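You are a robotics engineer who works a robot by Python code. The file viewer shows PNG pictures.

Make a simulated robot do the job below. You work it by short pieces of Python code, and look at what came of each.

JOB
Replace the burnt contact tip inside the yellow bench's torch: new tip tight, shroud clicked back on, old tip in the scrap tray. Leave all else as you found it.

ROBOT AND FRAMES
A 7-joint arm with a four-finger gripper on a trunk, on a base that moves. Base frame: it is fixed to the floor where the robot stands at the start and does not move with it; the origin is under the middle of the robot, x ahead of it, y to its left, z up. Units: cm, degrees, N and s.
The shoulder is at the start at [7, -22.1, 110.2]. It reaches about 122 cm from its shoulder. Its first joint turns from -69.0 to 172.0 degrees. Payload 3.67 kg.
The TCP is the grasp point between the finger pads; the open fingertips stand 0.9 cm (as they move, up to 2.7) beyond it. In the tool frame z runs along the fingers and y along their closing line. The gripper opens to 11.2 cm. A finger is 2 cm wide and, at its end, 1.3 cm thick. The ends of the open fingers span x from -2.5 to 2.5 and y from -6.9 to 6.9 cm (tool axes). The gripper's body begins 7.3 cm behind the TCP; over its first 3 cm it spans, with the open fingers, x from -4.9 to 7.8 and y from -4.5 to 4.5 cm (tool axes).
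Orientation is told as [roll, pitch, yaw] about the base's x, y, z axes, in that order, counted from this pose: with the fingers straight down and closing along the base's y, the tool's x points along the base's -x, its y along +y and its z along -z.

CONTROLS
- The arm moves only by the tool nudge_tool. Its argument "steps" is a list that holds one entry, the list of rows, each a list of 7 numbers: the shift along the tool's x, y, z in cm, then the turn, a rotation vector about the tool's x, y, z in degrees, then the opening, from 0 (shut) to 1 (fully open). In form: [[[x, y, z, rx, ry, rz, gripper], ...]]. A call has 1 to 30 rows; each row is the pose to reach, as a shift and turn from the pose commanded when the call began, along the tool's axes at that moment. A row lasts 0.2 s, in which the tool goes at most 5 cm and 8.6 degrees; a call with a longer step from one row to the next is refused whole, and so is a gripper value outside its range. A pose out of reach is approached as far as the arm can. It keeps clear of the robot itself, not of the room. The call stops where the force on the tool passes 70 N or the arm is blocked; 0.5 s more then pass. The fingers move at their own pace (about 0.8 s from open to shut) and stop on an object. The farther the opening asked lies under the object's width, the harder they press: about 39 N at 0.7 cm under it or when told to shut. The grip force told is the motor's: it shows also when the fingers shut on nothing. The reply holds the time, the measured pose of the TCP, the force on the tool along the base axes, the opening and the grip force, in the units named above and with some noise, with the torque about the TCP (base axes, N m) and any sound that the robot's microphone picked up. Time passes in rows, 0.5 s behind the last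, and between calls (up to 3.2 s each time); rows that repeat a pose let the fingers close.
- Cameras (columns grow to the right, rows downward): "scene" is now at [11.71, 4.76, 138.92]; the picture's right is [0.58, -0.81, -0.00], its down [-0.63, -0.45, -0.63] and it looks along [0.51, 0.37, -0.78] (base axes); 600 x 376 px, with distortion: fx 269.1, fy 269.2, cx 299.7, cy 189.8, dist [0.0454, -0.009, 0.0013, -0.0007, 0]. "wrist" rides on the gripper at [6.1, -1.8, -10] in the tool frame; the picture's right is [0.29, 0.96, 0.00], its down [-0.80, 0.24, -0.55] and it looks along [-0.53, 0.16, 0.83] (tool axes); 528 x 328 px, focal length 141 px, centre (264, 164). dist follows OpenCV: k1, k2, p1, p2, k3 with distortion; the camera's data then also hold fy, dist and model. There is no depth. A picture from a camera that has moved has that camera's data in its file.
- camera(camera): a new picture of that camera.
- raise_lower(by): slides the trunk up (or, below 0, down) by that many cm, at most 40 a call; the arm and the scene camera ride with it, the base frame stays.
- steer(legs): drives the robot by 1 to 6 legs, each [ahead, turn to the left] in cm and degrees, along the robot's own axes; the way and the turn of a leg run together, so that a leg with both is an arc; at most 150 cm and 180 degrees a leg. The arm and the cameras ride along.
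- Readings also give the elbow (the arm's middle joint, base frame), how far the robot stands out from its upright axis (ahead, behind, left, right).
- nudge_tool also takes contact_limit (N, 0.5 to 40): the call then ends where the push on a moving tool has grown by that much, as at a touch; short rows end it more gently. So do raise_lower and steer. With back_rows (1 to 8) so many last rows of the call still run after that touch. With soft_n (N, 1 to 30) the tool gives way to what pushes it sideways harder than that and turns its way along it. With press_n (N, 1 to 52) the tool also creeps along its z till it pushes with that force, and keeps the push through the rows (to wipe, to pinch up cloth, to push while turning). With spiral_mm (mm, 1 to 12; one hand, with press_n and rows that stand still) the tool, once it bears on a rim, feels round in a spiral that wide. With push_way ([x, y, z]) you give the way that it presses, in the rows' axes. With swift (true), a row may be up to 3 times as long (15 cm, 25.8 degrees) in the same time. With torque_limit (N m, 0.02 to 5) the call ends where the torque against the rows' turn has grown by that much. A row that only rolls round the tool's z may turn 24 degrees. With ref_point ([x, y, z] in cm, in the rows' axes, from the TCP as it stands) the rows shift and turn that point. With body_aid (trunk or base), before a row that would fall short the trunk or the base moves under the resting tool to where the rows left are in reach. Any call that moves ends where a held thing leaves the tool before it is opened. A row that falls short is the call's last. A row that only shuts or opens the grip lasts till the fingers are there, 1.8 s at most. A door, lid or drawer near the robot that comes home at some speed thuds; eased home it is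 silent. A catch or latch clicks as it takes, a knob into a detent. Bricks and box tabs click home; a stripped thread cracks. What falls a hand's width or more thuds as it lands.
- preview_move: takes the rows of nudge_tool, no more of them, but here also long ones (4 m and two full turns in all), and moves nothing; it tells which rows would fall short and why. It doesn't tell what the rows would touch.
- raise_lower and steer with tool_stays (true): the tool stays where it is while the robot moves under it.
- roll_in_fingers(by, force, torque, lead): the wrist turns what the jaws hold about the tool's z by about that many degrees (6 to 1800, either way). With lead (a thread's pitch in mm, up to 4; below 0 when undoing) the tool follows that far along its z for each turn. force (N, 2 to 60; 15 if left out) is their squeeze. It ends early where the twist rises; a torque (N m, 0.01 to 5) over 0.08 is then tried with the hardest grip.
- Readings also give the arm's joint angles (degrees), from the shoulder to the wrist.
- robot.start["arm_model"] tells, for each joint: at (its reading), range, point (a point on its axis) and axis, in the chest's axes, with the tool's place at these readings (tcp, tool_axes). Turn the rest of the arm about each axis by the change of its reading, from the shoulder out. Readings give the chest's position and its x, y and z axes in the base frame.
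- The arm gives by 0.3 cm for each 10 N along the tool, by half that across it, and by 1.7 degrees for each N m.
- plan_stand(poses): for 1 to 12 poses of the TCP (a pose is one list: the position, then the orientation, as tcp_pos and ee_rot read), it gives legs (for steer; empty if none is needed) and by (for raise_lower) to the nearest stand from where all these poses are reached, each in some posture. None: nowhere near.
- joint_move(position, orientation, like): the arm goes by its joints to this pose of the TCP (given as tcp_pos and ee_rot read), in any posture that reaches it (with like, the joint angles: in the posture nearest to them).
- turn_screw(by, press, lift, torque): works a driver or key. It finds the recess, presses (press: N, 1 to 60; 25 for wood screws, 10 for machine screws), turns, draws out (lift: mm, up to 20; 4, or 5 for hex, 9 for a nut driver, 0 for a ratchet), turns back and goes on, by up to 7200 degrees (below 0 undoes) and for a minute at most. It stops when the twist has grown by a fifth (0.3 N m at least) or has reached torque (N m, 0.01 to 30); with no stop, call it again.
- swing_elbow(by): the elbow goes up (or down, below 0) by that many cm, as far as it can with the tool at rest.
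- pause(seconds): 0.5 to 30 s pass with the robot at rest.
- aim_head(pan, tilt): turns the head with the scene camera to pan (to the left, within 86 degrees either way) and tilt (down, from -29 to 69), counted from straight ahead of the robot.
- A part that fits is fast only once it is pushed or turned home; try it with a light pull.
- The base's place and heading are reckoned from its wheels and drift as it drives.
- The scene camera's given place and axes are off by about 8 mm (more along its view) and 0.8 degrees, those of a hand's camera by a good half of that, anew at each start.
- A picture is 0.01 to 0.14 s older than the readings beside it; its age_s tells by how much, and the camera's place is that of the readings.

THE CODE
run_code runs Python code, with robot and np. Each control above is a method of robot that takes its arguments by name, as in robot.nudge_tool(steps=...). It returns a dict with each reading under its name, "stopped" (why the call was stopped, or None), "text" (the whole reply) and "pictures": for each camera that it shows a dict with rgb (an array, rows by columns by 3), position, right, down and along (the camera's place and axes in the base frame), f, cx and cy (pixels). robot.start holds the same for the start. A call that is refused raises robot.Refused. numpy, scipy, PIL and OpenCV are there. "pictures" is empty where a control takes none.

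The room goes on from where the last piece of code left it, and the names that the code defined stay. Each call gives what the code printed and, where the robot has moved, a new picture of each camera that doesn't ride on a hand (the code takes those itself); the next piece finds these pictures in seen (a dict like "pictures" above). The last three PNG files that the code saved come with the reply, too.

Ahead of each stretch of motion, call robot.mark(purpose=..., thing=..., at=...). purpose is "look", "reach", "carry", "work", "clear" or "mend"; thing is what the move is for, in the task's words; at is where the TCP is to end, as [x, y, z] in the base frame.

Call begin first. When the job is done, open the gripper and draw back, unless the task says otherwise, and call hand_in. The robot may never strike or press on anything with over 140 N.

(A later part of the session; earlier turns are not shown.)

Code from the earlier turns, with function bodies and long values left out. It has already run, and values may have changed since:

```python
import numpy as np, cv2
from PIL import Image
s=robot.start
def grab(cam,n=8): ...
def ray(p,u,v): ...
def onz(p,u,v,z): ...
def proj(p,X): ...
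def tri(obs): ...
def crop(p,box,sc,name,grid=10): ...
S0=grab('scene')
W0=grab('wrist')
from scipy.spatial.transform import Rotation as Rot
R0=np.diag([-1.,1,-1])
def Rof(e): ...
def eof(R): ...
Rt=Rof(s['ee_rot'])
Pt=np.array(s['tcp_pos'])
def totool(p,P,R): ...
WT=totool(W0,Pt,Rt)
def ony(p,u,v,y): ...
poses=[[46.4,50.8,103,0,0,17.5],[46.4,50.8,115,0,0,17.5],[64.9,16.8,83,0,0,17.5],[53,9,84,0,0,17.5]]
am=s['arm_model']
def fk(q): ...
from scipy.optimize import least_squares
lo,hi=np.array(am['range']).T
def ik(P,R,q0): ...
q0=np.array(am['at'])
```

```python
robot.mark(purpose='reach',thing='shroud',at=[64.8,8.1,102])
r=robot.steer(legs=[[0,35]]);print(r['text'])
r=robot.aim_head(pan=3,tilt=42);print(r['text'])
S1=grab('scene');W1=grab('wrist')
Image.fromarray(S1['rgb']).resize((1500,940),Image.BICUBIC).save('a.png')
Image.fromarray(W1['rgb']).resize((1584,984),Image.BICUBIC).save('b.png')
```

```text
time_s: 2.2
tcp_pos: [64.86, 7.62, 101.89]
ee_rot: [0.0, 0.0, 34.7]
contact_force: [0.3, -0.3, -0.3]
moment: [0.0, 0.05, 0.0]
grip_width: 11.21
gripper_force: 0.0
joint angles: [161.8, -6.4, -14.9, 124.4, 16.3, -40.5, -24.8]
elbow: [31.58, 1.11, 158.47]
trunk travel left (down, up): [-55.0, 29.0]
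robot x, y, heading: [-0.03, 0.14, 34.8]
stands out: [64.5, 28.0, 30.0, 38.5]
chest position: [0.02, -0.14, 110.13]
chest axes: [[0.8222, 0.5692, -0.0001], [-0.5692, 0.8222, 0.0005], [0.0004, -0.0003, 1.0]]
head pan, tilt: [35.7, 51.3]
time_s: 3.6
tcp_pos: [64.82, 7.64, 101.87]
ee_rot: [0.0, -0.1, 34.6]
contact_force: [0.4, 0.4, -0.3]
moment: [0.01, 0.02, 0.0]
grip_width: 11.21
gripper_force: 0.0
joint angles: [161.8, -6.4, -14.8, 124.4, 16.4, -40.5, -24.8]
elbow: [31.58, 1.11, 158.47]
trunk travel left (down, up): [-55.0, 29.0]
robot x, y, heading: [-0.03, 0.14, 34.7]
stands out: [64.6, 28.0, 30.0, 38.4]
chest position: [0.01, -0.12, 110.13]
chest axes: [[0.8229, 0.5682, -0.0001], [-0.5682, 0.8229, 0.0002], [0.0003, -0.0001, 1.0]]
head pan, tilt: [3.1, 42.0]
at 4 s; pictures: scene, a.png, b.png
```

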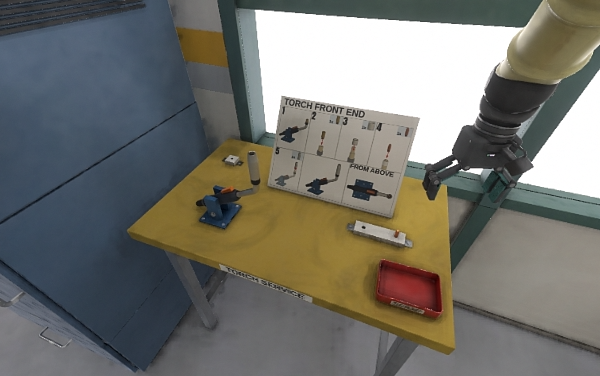

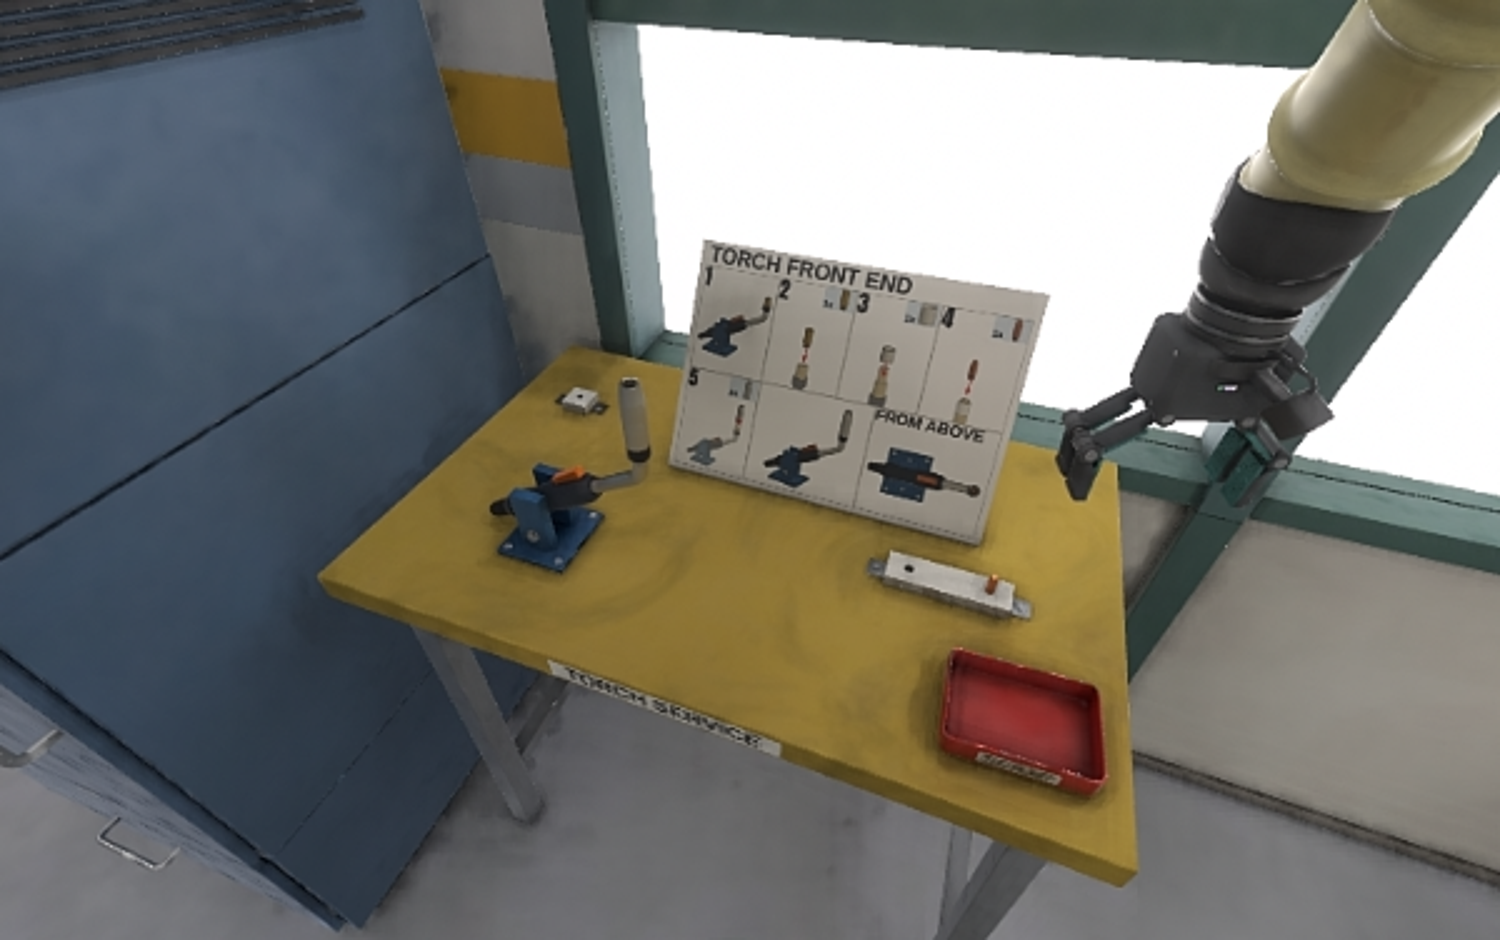

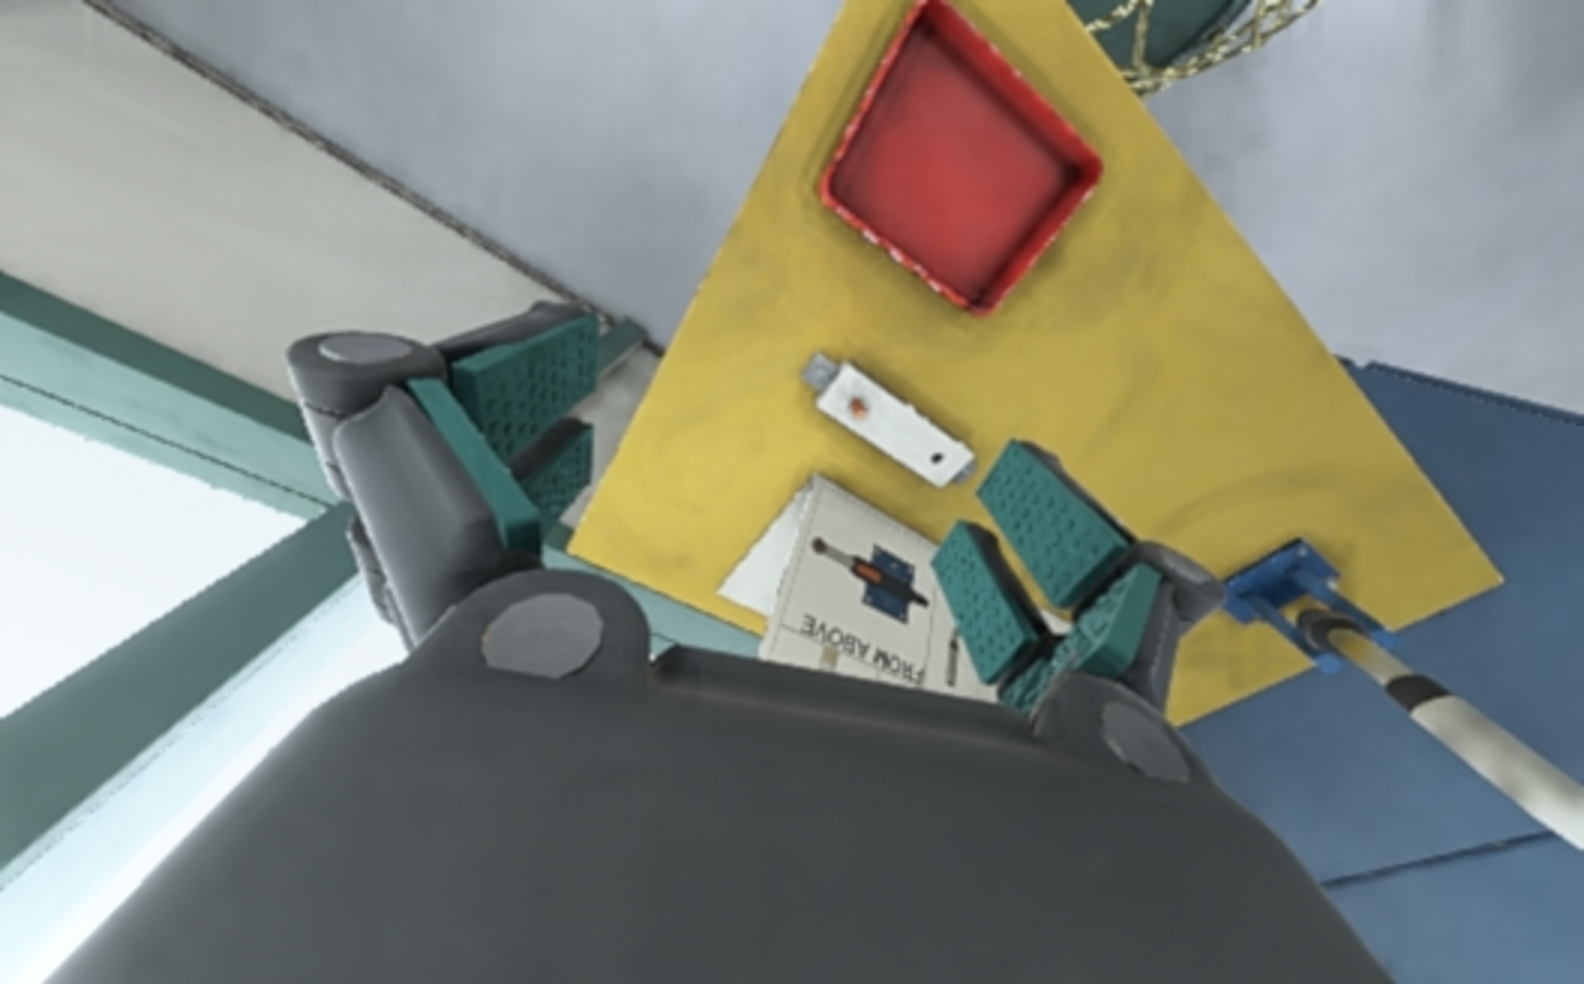

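```python
def grab(cam,n=8):
    ps=[robot.camera(camera=cam)['pictures'][cam] for _ in range(n)]
    p=dict(ps[-1]); p['rgb']=np.mean([q['rgb'].astype(float) for q in ps],0).round().astype(np.uint8)
    for k in ['position','right','down','along']: p[k]=np.mean([q[k] for q in ps],0)
    p['sd']=np.std([q['position'] for q in ps],0)
    return p
S1=grab('scene');W1=grab('wrist');print(W1['sd'],S1['sd'],S1['position'],W1['position'])
W1t=totool(W1,np.array(r['tcp_pos']),Rof(r['ee_rot']))
np.set_printoptions(precision=3,suppress=True)
print({k:v for k,v in W1t.items() if k!='rgb'});print({k:v for k,v in WT.items() if k!='rgb'})
crop(S1,(190,140,275,235),12,'a.png')
crop(W1,(255,105,345,175),14,'b.png')
crop(W1,(400,165,528,295),9,'c.png')
```

```text
[0. 0. 0.] [0. 0. 0.] [ 11.38   8.41 140.32] [ 60.86   2.55 111.92]
{'position': array([  6.132,  -1.941, -10.061]), 'right': array([ 0.288,  0.958, -0.001]), 'down': array([-0.797,  0.239, -0.554]), 'along': array([-0.53 ,  0.161,  0.832]), 'f': 140.7, 'cx': 264.0, 'cy': 164.0, 'age_s': 0.035, 'sd': array([0., 0., 0.])}
{'position': array([ 6.22 , -1.933, -9.783]), 'right': array([0.288, 0.958, 0.002]), 'down': array([-0.796,  0.24 , -0.555]), 'along': array([-0.532,  0.158,  0.832]), 'f': 140.7, 'cx': 264.0, 'cy': 164.0, 'age_s': 0.033}
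at 4 s; pictures: a.png, b.png, c.png
```

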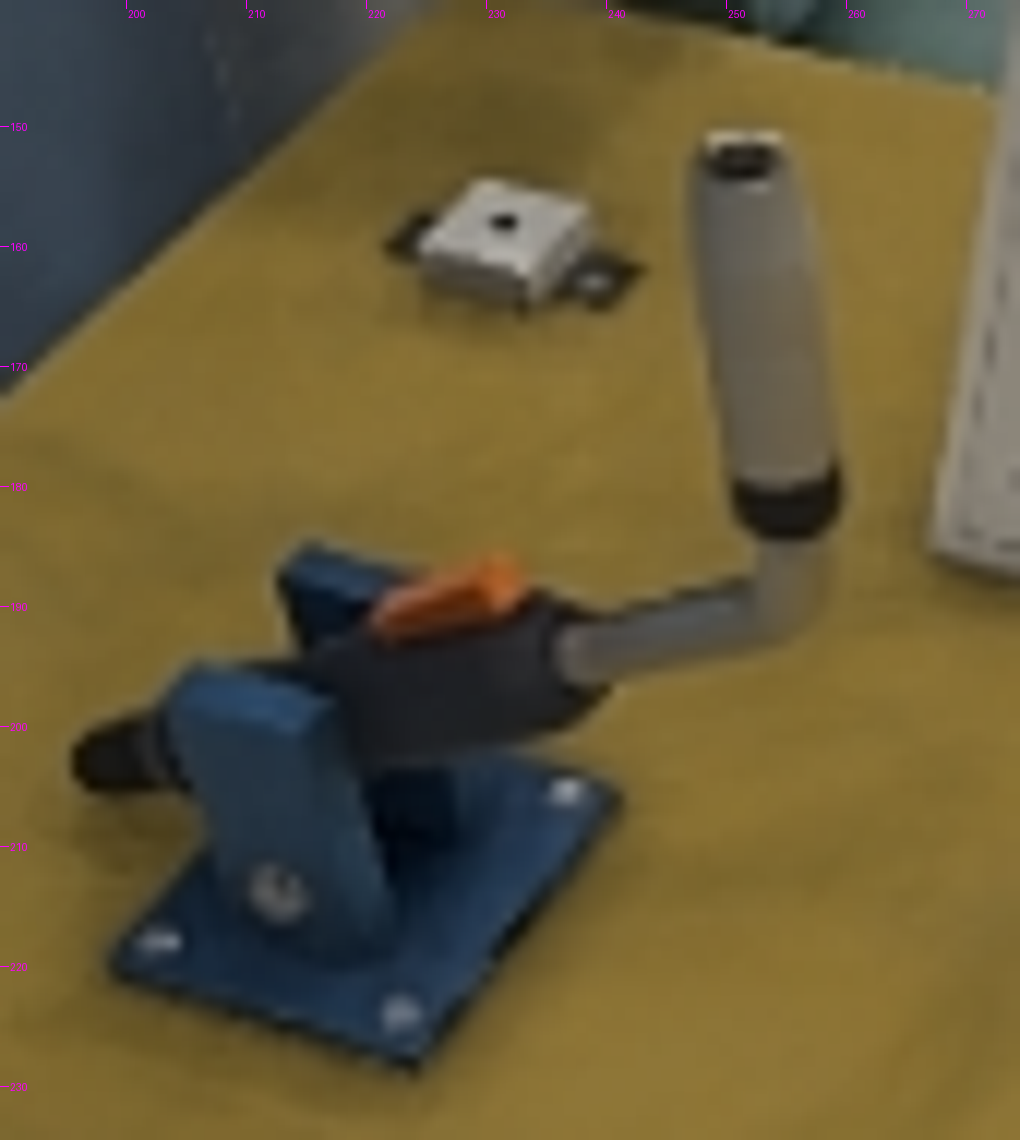

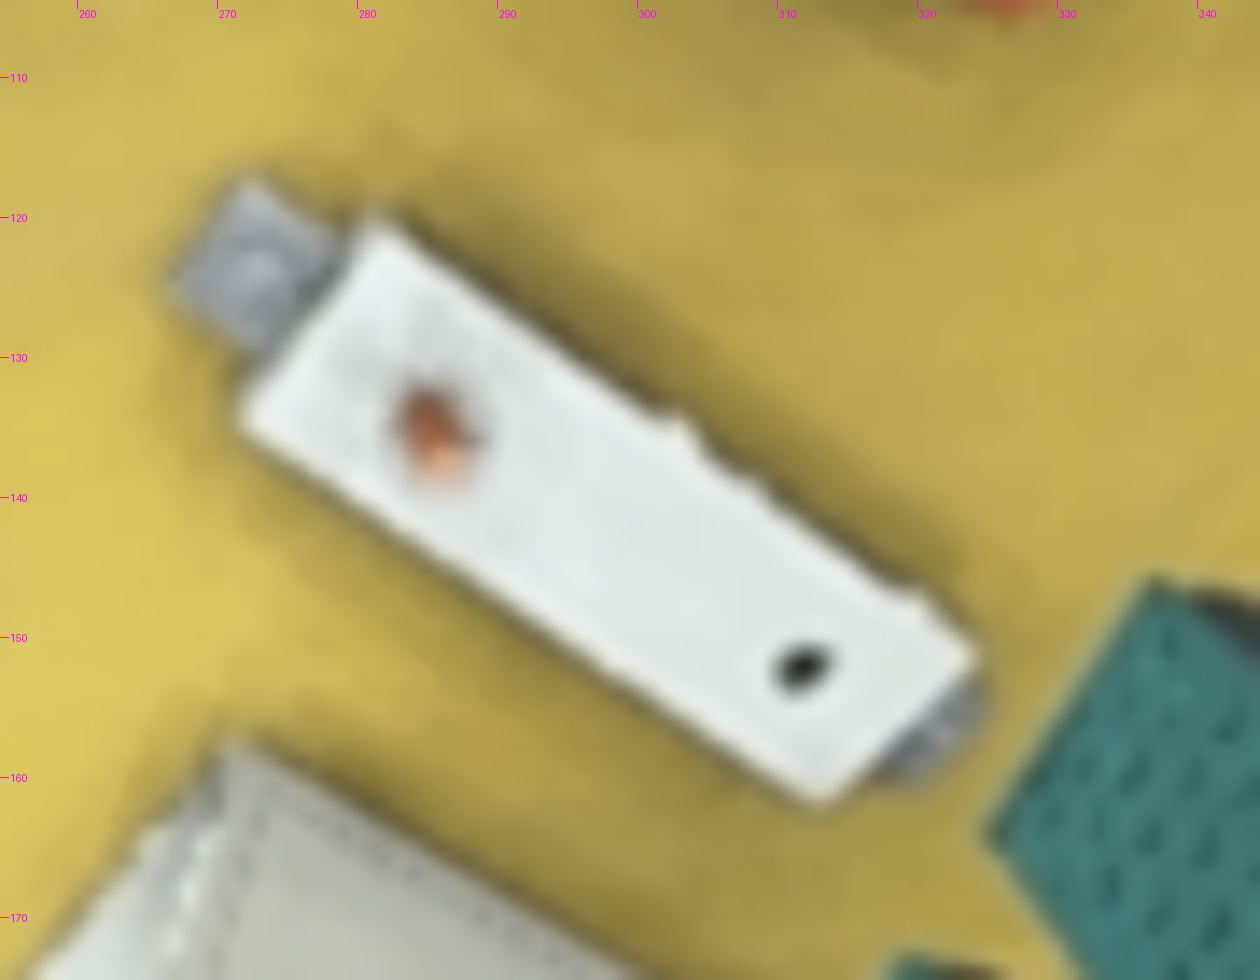

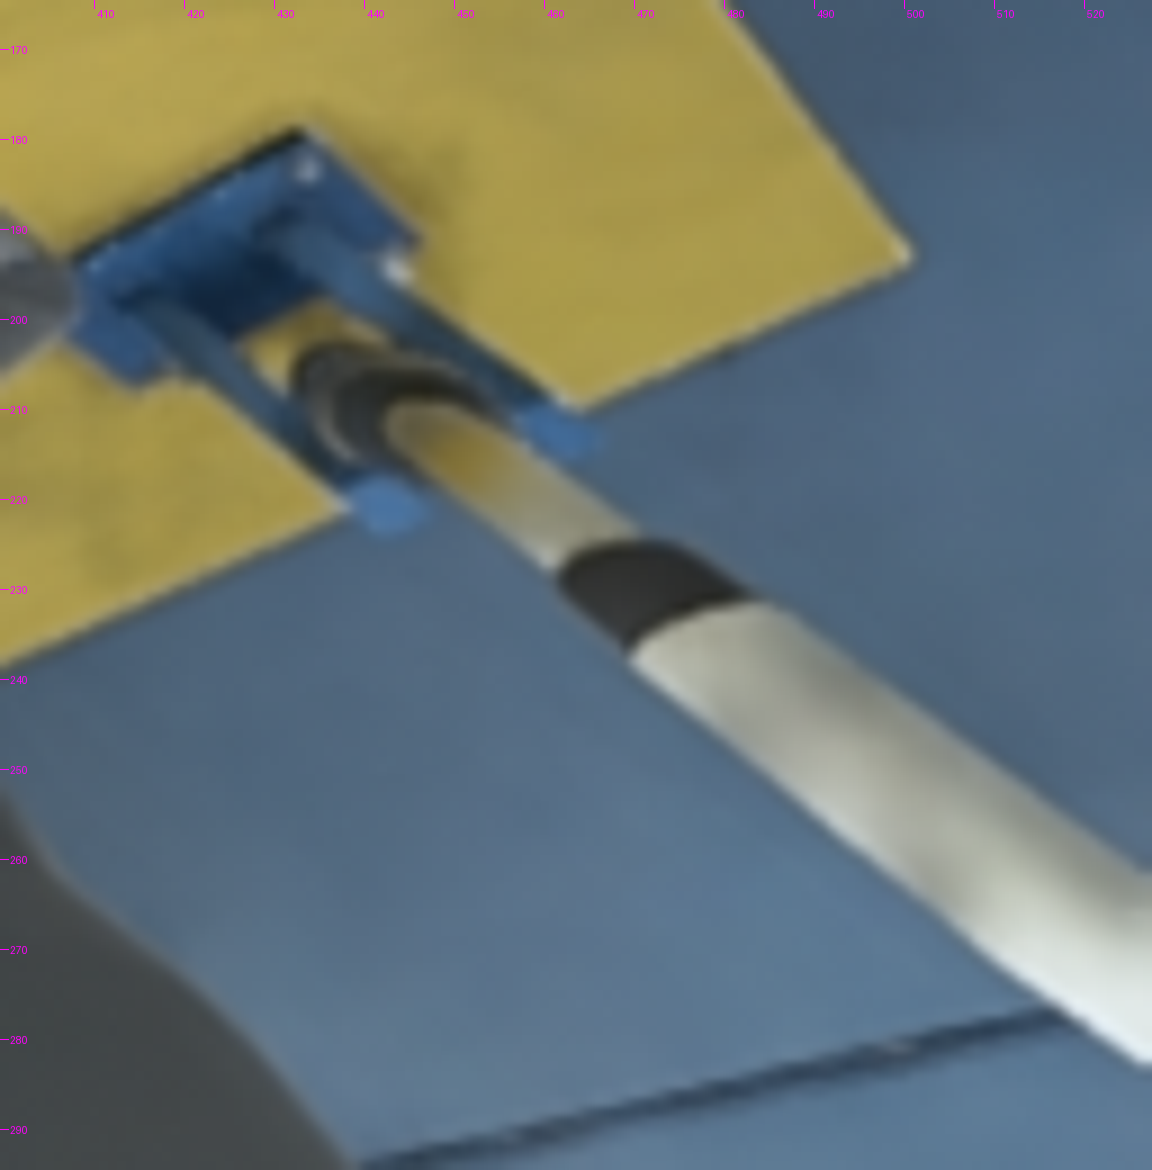

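```python
print('foot',*tri([(S1,254.8,178),(W1,477.5,234.7)]))
print('hole',*tri([(S1,363.3,227.3),(W1,311.8,152.1),(W0,441.4,178.1),(S0,343.3,173.2)]))
print('hole',*tri([(S1,363.3,227.3),(W1,311.8,152.1)]))
print('FL',*tri([(S1,127,230.5),(W1,501,193)]))
print('plate',*tri([(S1,222.9,223.8),(W1,433.6,183.2)]))
for z in [102,103,104,105]: print(z,onz(S1,251.4,152.7,z))
crop(S1,(340,210,420,255),14,'a.png')
```

```text
foot [45.402 48.879 97.276] [0.33, 0.33]
hole [62.215 24.843 80.022] [0.4, 0.66, 0.54, 0.71]
hole [62.385 24.526 80.025] [0.43, 0.43]
FL [20.916 78.196 78.894] [0.41, 0.41]
plate [38.56  57.648 79.829] [0.49, 0.49]
102 [ 48.589  52.501 102.   ]
103 [ 47.618  51.35  103.   ]
104 [ 46.647  50.2   104.   ]
105 [ 45.676  49.049 105.   ]
at 4 s; pictures: a.png
```

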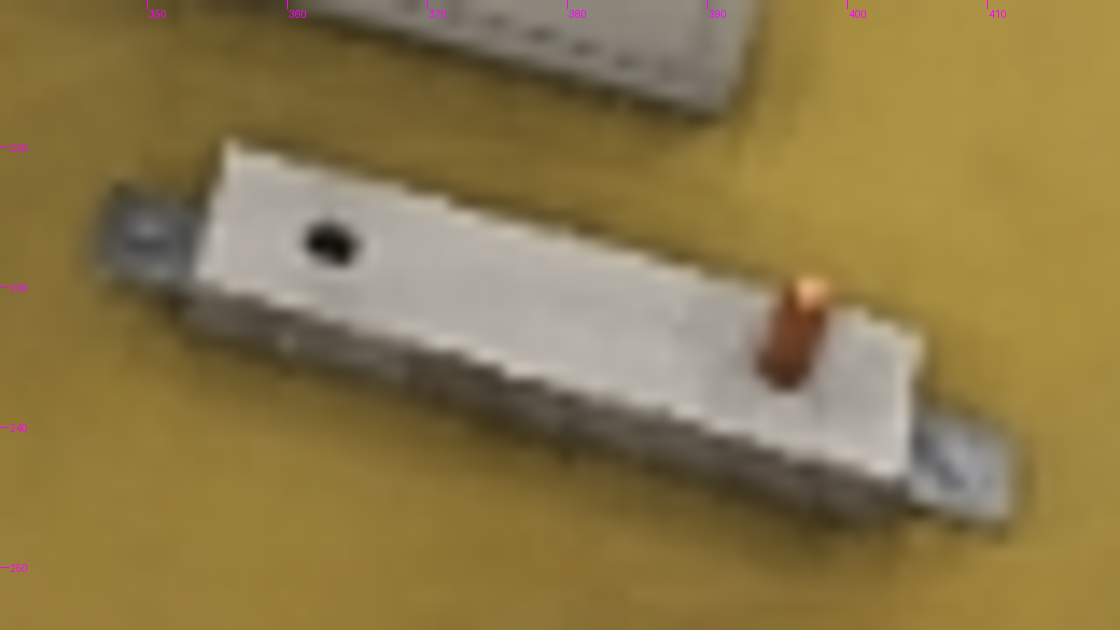

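```python
from scipy.spatial.transform import Slerp
class C: pass
C.P=np.array([64.84,7.63,101.88]);C.R=Rof([0,0,34.65]);C.g=1.0
LOG=[]
def row(P,R,g):
    return [*(C.R.T@(P-C.P)),*np.degrees(Rot.from_matrix(C.R.T@R).as_rotvec()),float(np.clip(g,0,1))]
def short(r):
    t=r['text'].split('\n')
    keep=[l for l in t if not l.startswith(('elbow','trunk','robot x','stands','chest','head'))]
    print(' | '.join(keep))
def path(wps,v=3.0,w=7.0,minrows=2):
    # wps: list of (P,R,g); eased rows along the polyline with rounded corners
    Ps=[C.P]+[np.array(a[0],float) for a in wps];Rs=[C.R]+[a[1] if a[1] is not None else None for a in wps];gs=[C.g]+[a[2] for a in wps]
    for i in range(1,len(Rs)):
        if Rs[i] is None: Rs[i]=Rs[i-1]
        if gs[i] is None: gs[i]=gs[i-1]
    seg=[max(np.linalg.norm(Ps[i+1]-Ps[i])/v,np.degrees(Rot.from_matrix(Rs[i].T@Rs[i+1]).magnitude())/w,1e-3) for i in range(len(Ps)-1)]
    T=np.r_[0,np.cumsum(seg)];n=int(min(30,max(minrows,np.ceil(T[-1]*1.25))))
    u=np.arange(1,n+1)/n;a=0.2;vm=1/(1-a)
    e=np.where(u<a,vm*u*u/(2*a),np.where(u>1-a,1-vm*(1-u)**2/(2*a),vm*(u-a/2)))*T[-1]
    e=np.clip(e,0,T[-1]);sl=Slerp(T,Rot.from_matrix(Rs));Pm=np.array(Ps)
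    return [(np.array([np.interp(t,T,Pm[:,k]) for k in range(3)]),sl(t).as_matrix(),np.interp(t,T,gs)) for t in e]
def run(poses,quiet=False,**kw):
    rows=[[float(x) for x in row(*p)] for p in poses]
    r=robot.nudge_tool(steps=[rows],**kw)
    C.g=poses[-1][2]
    if r['stopped'] is None and not any(k in kw for k in ['press_n','soft_n']):
        C.P,C.R=poses[-1][0].copy(),poses[-1][1].copy()
    else:
        C.P,C.R=np.array(r['tcp_pos']),Rof(r['ee_rot'])
    C.r=r;LOG.append(r)
    if not quiet: short(r);print('cmd',C.P,eof(C.R),'stopped',r['stopped'])
    return r
def go(wps,v=3.0,w=6.5,hold=0,minrows=2,**kw):
    ps=path(wps,v,w,minrows);ps+= [ps[-1]]*hold
    return run(ps,**kw)
def Ryaw(y): return Rof([0,0,y])
V={}
def look(name,n=6):
    p=grab('wrist',n);p['tcp']=np.array(C.r['tcp_pos']);p['R']=Rof(C.r['ee_rot']);p['w']=C.r['grip_width'];p['cmd']=C.P.copy();p['cmdR']=C.R.copy();V[name]=p
    t=totool(p,p['tcp'],p['R']);print(name,'cam in tool',t['position'],t['along'])
    return p
def full(p,name,sc=3): Image.fromarray(p['rgb']).resize((p['rgb'].shape[1]*sc,p['rgb'].shape[0]*sc),Image.BICUBIC).save(name)
robot.mark(purpose='reach',thing='shroud',at=[46,49.5,101])
go([([57,24,108],Ryaw(35),0.85),([48.5,43,110.5],Ryaw(35),0.6)],v=4)
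W2=look('W2');full(W2,'a.png')
```

```text
time_s: 6.6 | tcp_pos: [48.45, 43.08, 110.39] | ee_rot: [-0.2, 0.3, 35.2] | contact_force: [-0.4, -0.2, 0.6] | moment: [0.0, 0.04, 0.01] | grip_width: 6.69 | gripper_force: 0.1 | joint angles: [159.3, -9.2, 26.8, 102.1, -1.9, -55.6, 28.7] | joints allow a turn about the tool's z of: [30.0, -250.0]
cmd [ 48.5  43.  110.5] [ 0.  0. 35.] stopped None
W2 cam in tool [ 6.116 -1.778 -9.882] [-0.533  0.16   0.831]
at 7 s; pictures: scene, a.png
```

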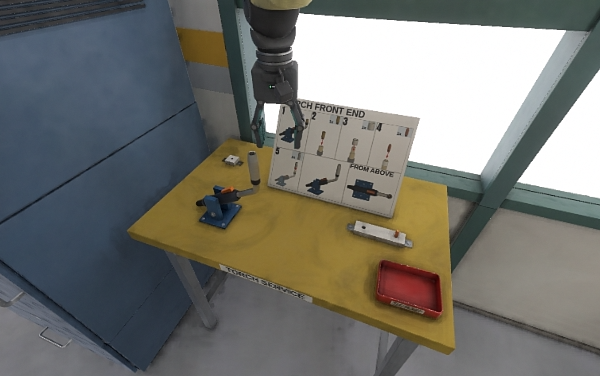

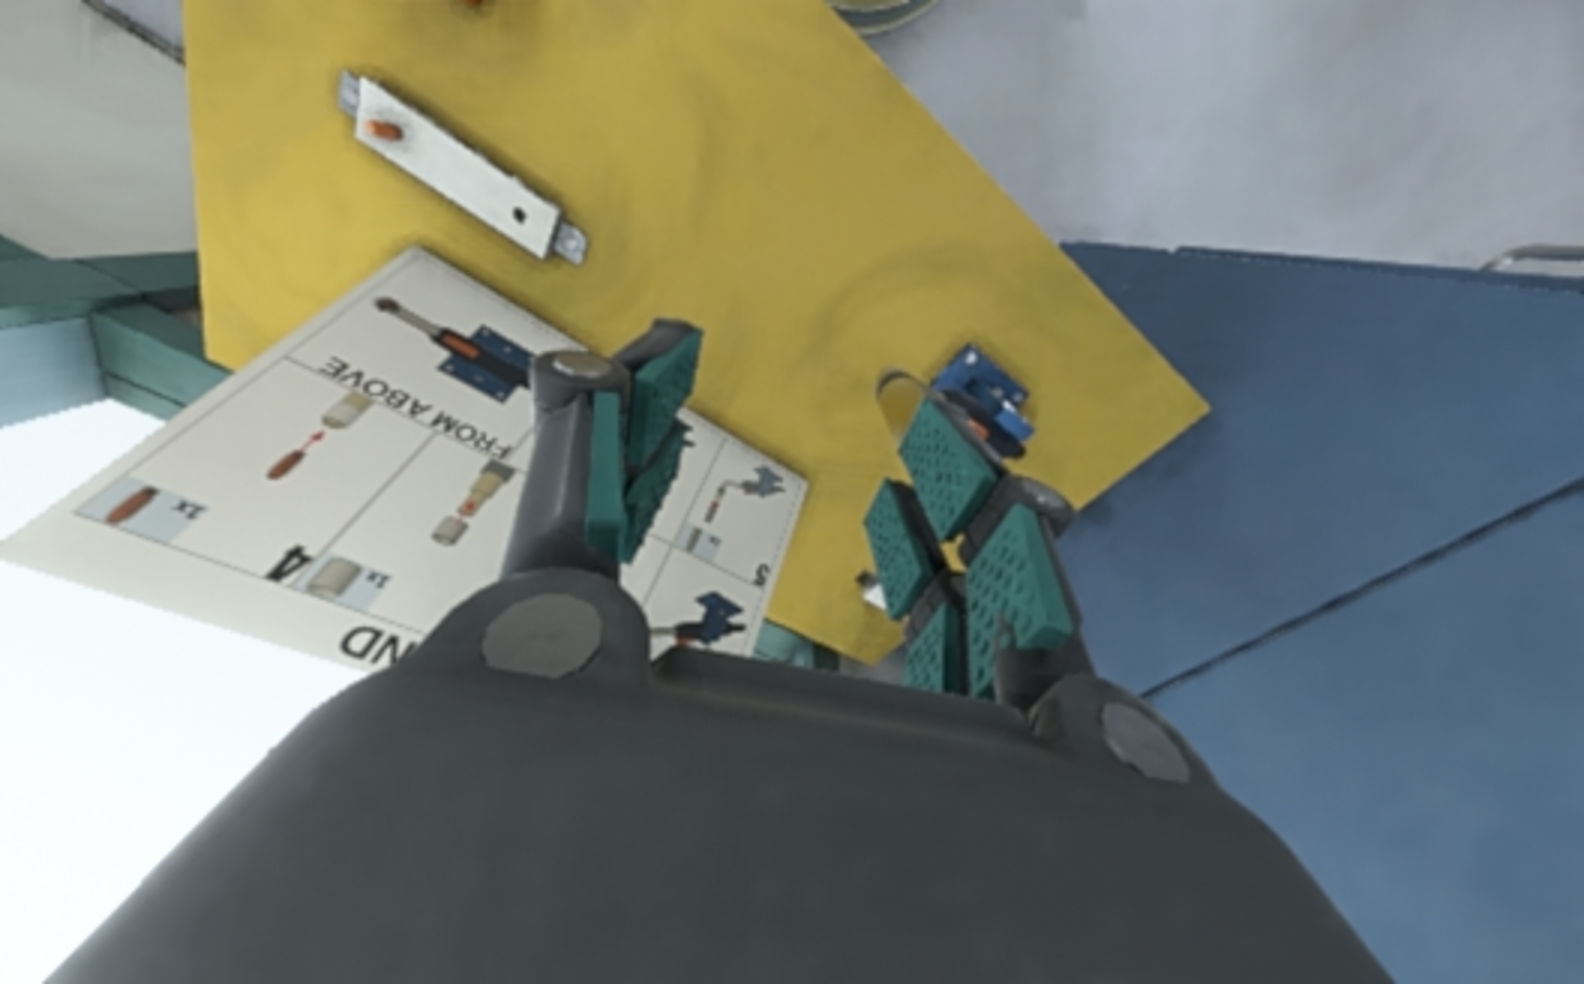

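```python
go([([46.0,49.4,109.3],Ryaw(35),0.55)],v=2.5)
W3=look('W3');full(W3,'a.png');crop(W3,(200,90,340,230),9,'b.png')
S3=grab('scene');crop(S3,(215,100,295,205),11,'c.png')
```

```text
time_s: 7.8 | tcp_pos: [45.98, 49.41, 109.35] | ee_rot: [-0.2, 0.3, 35.2] | contact_force: [0.8, -0.2, -0.3] | moment: [0.02, 0.04, -0.02] | grip_width: 6.21 | gripper_force: 0.2 | joint angles: [153.7, -10.2, 33.0, 95.4, -7.5, -57.6, 37.3] | joints allow a turn about the tool's z of: [20.0, -250.0]
cmd [ 46.   49.4 109.3] [ 0.  0. 35.] stopped None
W3 cam in tool [ 6.155 -1.799 -9.952] [-0.532  0.16   0.831]
at 8 s; pictures: scene, a.png, b.png, c.png
```

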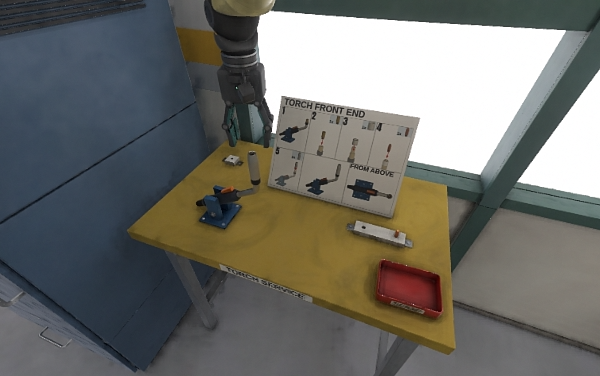

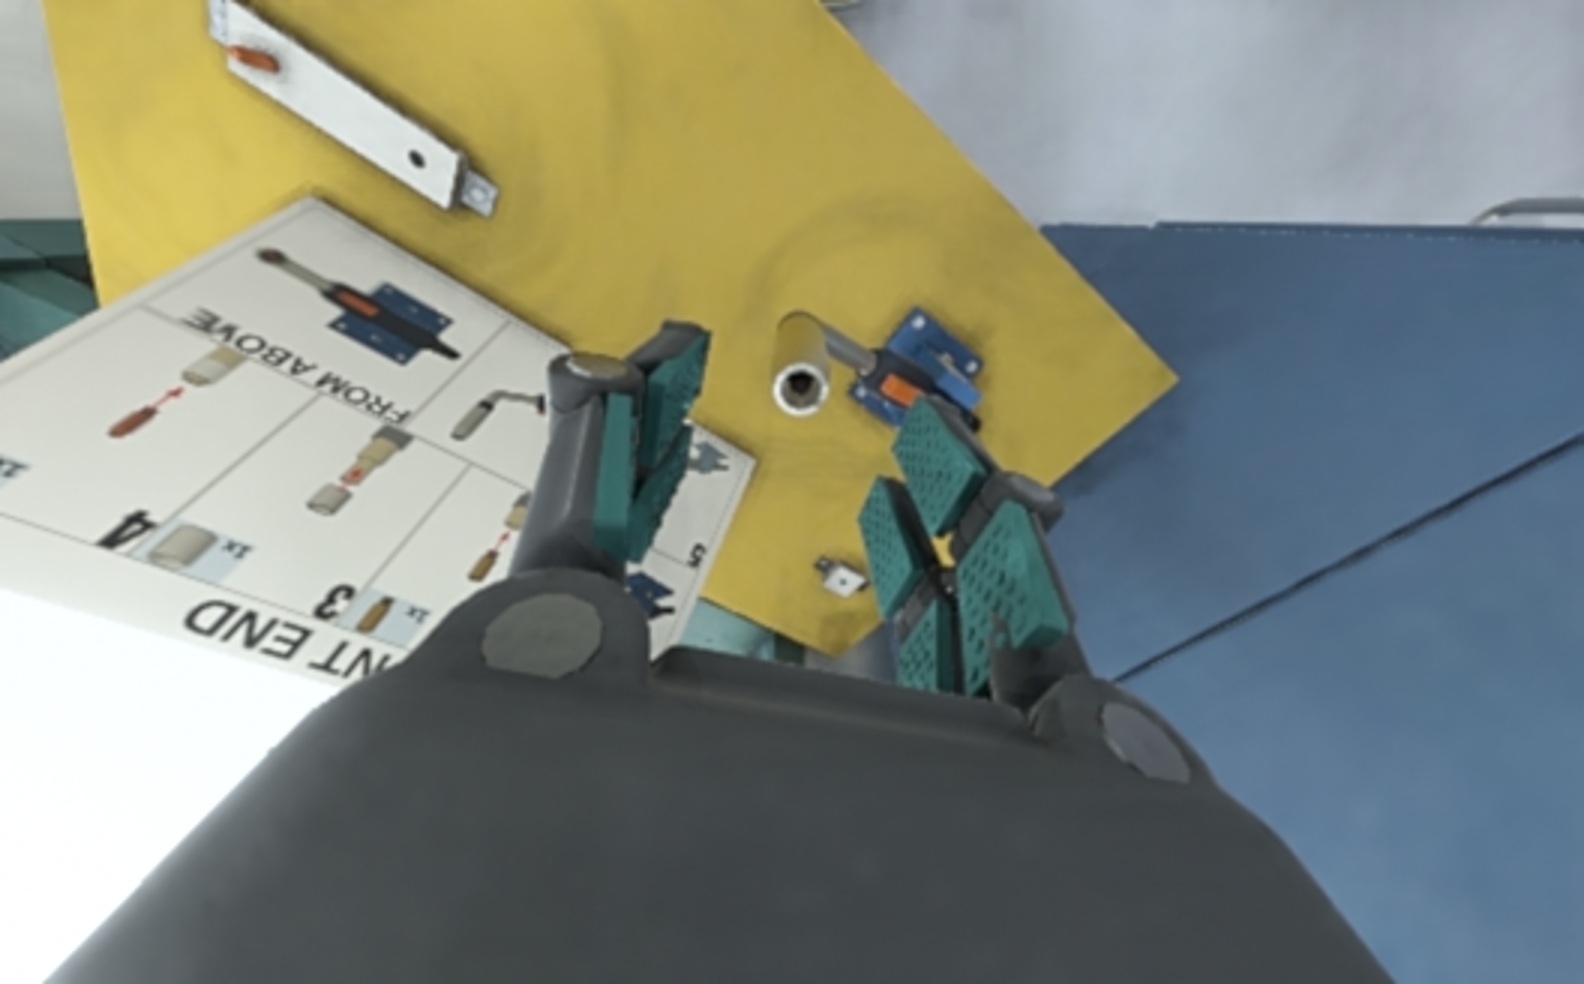

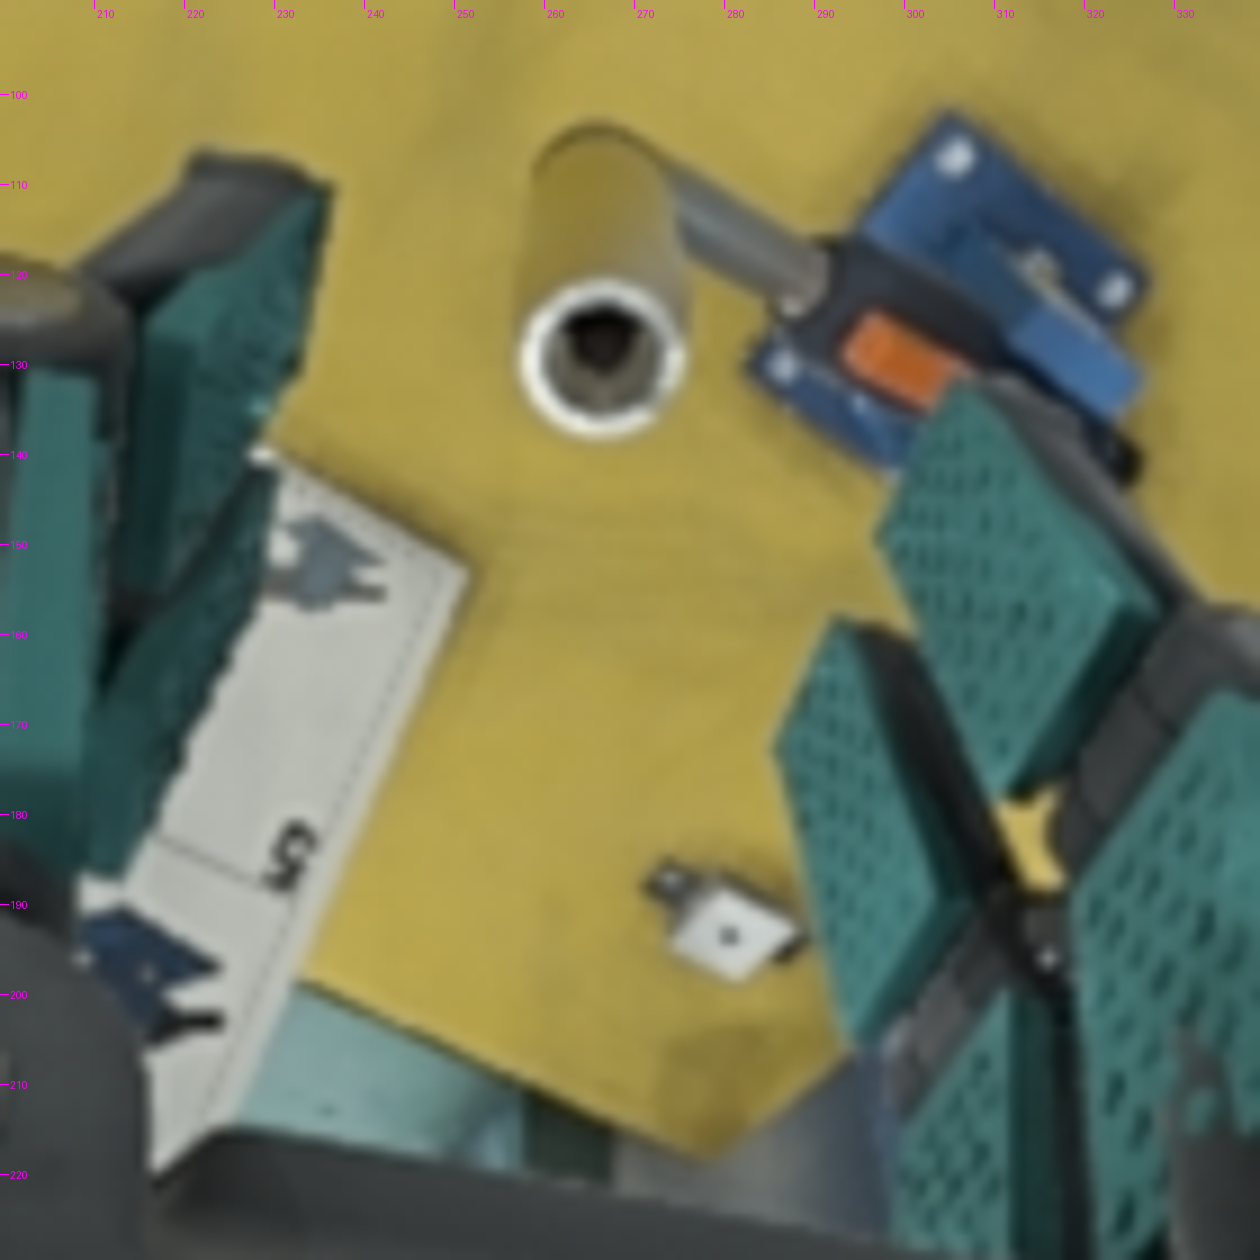

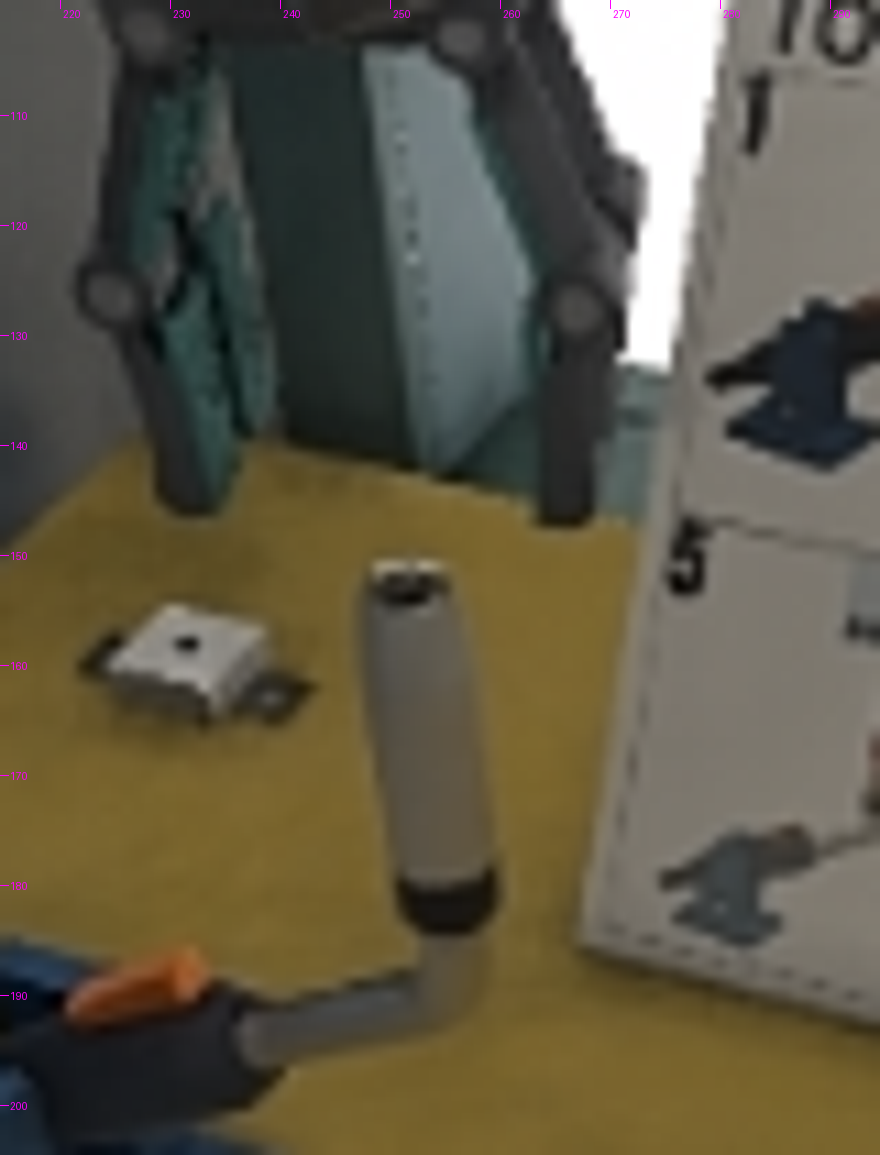

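```python
def mont(items,name,sc=10,half=18,cols=4):
    from PIL import ImageDraw
    n=len(items);S=2*half*sc
    M=Image.new('RGB',(S*min(cols,n),S*((n+cols-1)//cols)))
    for i,(lab,p,u,v) in enumerate(items):
        x0,y0=int(round(u))-half,int(round(v))-half
        im=crop(p,(x0,y0,x0+2*half,y0+2*half),sc,None,grid=5)
        d=ImageDraw.Draw(im);X=(u-x0+.5)*sc;Y=(v-y0+.5)*sc
        d.ellipse([X-2,Y-2,X+2,Y+2],fill=(0,255,0));d.text((S-110,S-14),lab,fill=(255,255,255))
        M.paste(im,((i%cols)*S,(i//cols)*S))
    M.save(name)
def blob(p,u,v,rad=3,dark=True):
    g=p['rgb'].astype(float).mean(2)
    for _ in range(3):
        x0,y0=int(round(u)),int(round(v));w=g[y0-rad:y0+rad+1,x0-rad:x0+rad+1]
        w=(np.percentile(w,70)-w) if dark else (w-np.percentile(w,40))
        w=np.clip(w-0.2*w.max(),0,None);yy,xx=np.mgrid[y0-rad:y0+rad+1,x0-rad:x0+rad+1]
        u,v=(w*xx).sum()/w.sum(),(w*yy).sum()/w.sum()
    return (round(u,2),round(v,2))
V['W1']=W1;V['S1']=S1
F={'hole':{'W1':blob(W1,311.8,152.1),'W2':blob(W2,172.7,71),'W3':blob(W3,138.7,52.5),'S1':blob(S1,363.2,227)},
 'small':{'W3':blob(W3,280.4,193.4,2),'S1':blob(S1,231.4,158,2)},
 'boltFR':{'W1':blob(W1,433.6,183.2,2,False),'W2':blob(W2,323.3,118.6,2,False),'W3':blob(W3,305.7,107,3,False),'S1':blob(S1,222.9,223.8,2,False)},
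 'boltFL':{'W3':blob(W3,323.5,121.6,2,False),'S1':blob(S1,202.6,217.8,2,False)},
 'boltBR':{'W3':blob(W3,286.6,130.2,2,False),'S1':blob(S1,236.7,205.3,2,False)},
 'FL':{'W1':(501,193),'W2':(403.3,135.5),'W3':(392.7,126),'S1':(126.6,230)},
 'BR':{'W1':(189.3,184),'W2':(68.3,119),'S1':(446.3,185)},
 'tiptop':{'W1':(286,137.5),'W2':(123.5,42),'W3':(77.5,17),'S1':(397.4,230.3)},
 'shroud':{'W3':(266.5,129.4),'S1':(251.5,152.5)},
}
it=[(k+' '+n,V[n],*uv) for k in F for n,uv in F[k].items()]
mont(it[:16],'a.png');mont(it[16:],'b.png')
print(F)
```

```text
{'hole': {'W1': (np.float64(311.83), np.float64(152.23)), 'W2': (np.float64(172.62), np.float64(71.24)), 'W3': (np.float64(138.48), np.float64(52.67)), 'S1': (np.float64(363.18), np.float64(226.96))}, 'small': {'W3': (np.float64(280.54), np.float64(193.55)), 'S1': (np.float64(231.56), np.float64(158.05))}, 'boltFR': {'W1': (np.float64(434.01), np.float64(183.21)), 'W2': (np.float64(323.24), np.float64(119.0)), 'W3': (np.float64(305.75), np.float64(107.06)), 'S1': (np.float64(222.89), np.float64(223.98))}, 'boltFL': {'W3': (np.float64(323.55), np.float64(121.87)), 'S1': (np.float64(202.91), np.float64(217.99))}, 'boltBR': {'W3': (np.float64(286.77), np.float64(130.2)), 'S1': (np.float64(236.81), np.float64(205.38))}, 'FL': {'W1': (501, 193), 'W2': (403.3, 135.5), 'W3': (392.7, 126), 'S1': (126.6, 230)}, 'BR': {'W1': (189.3, 184), 'W2': (68.3, 119), 'S1': (446.3, 185)}, 'tiptop': {'W1': (286, 137.5), 'W2': (123.5, 42), 'W3': (77.5, 17), 'S1': (397.4, 230.3)}, 'shroud': {'W3': (266.5, 129.4), 'S1': (251.5, 152.5)}}
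at 8 s; pictures: a.png, b.png
```

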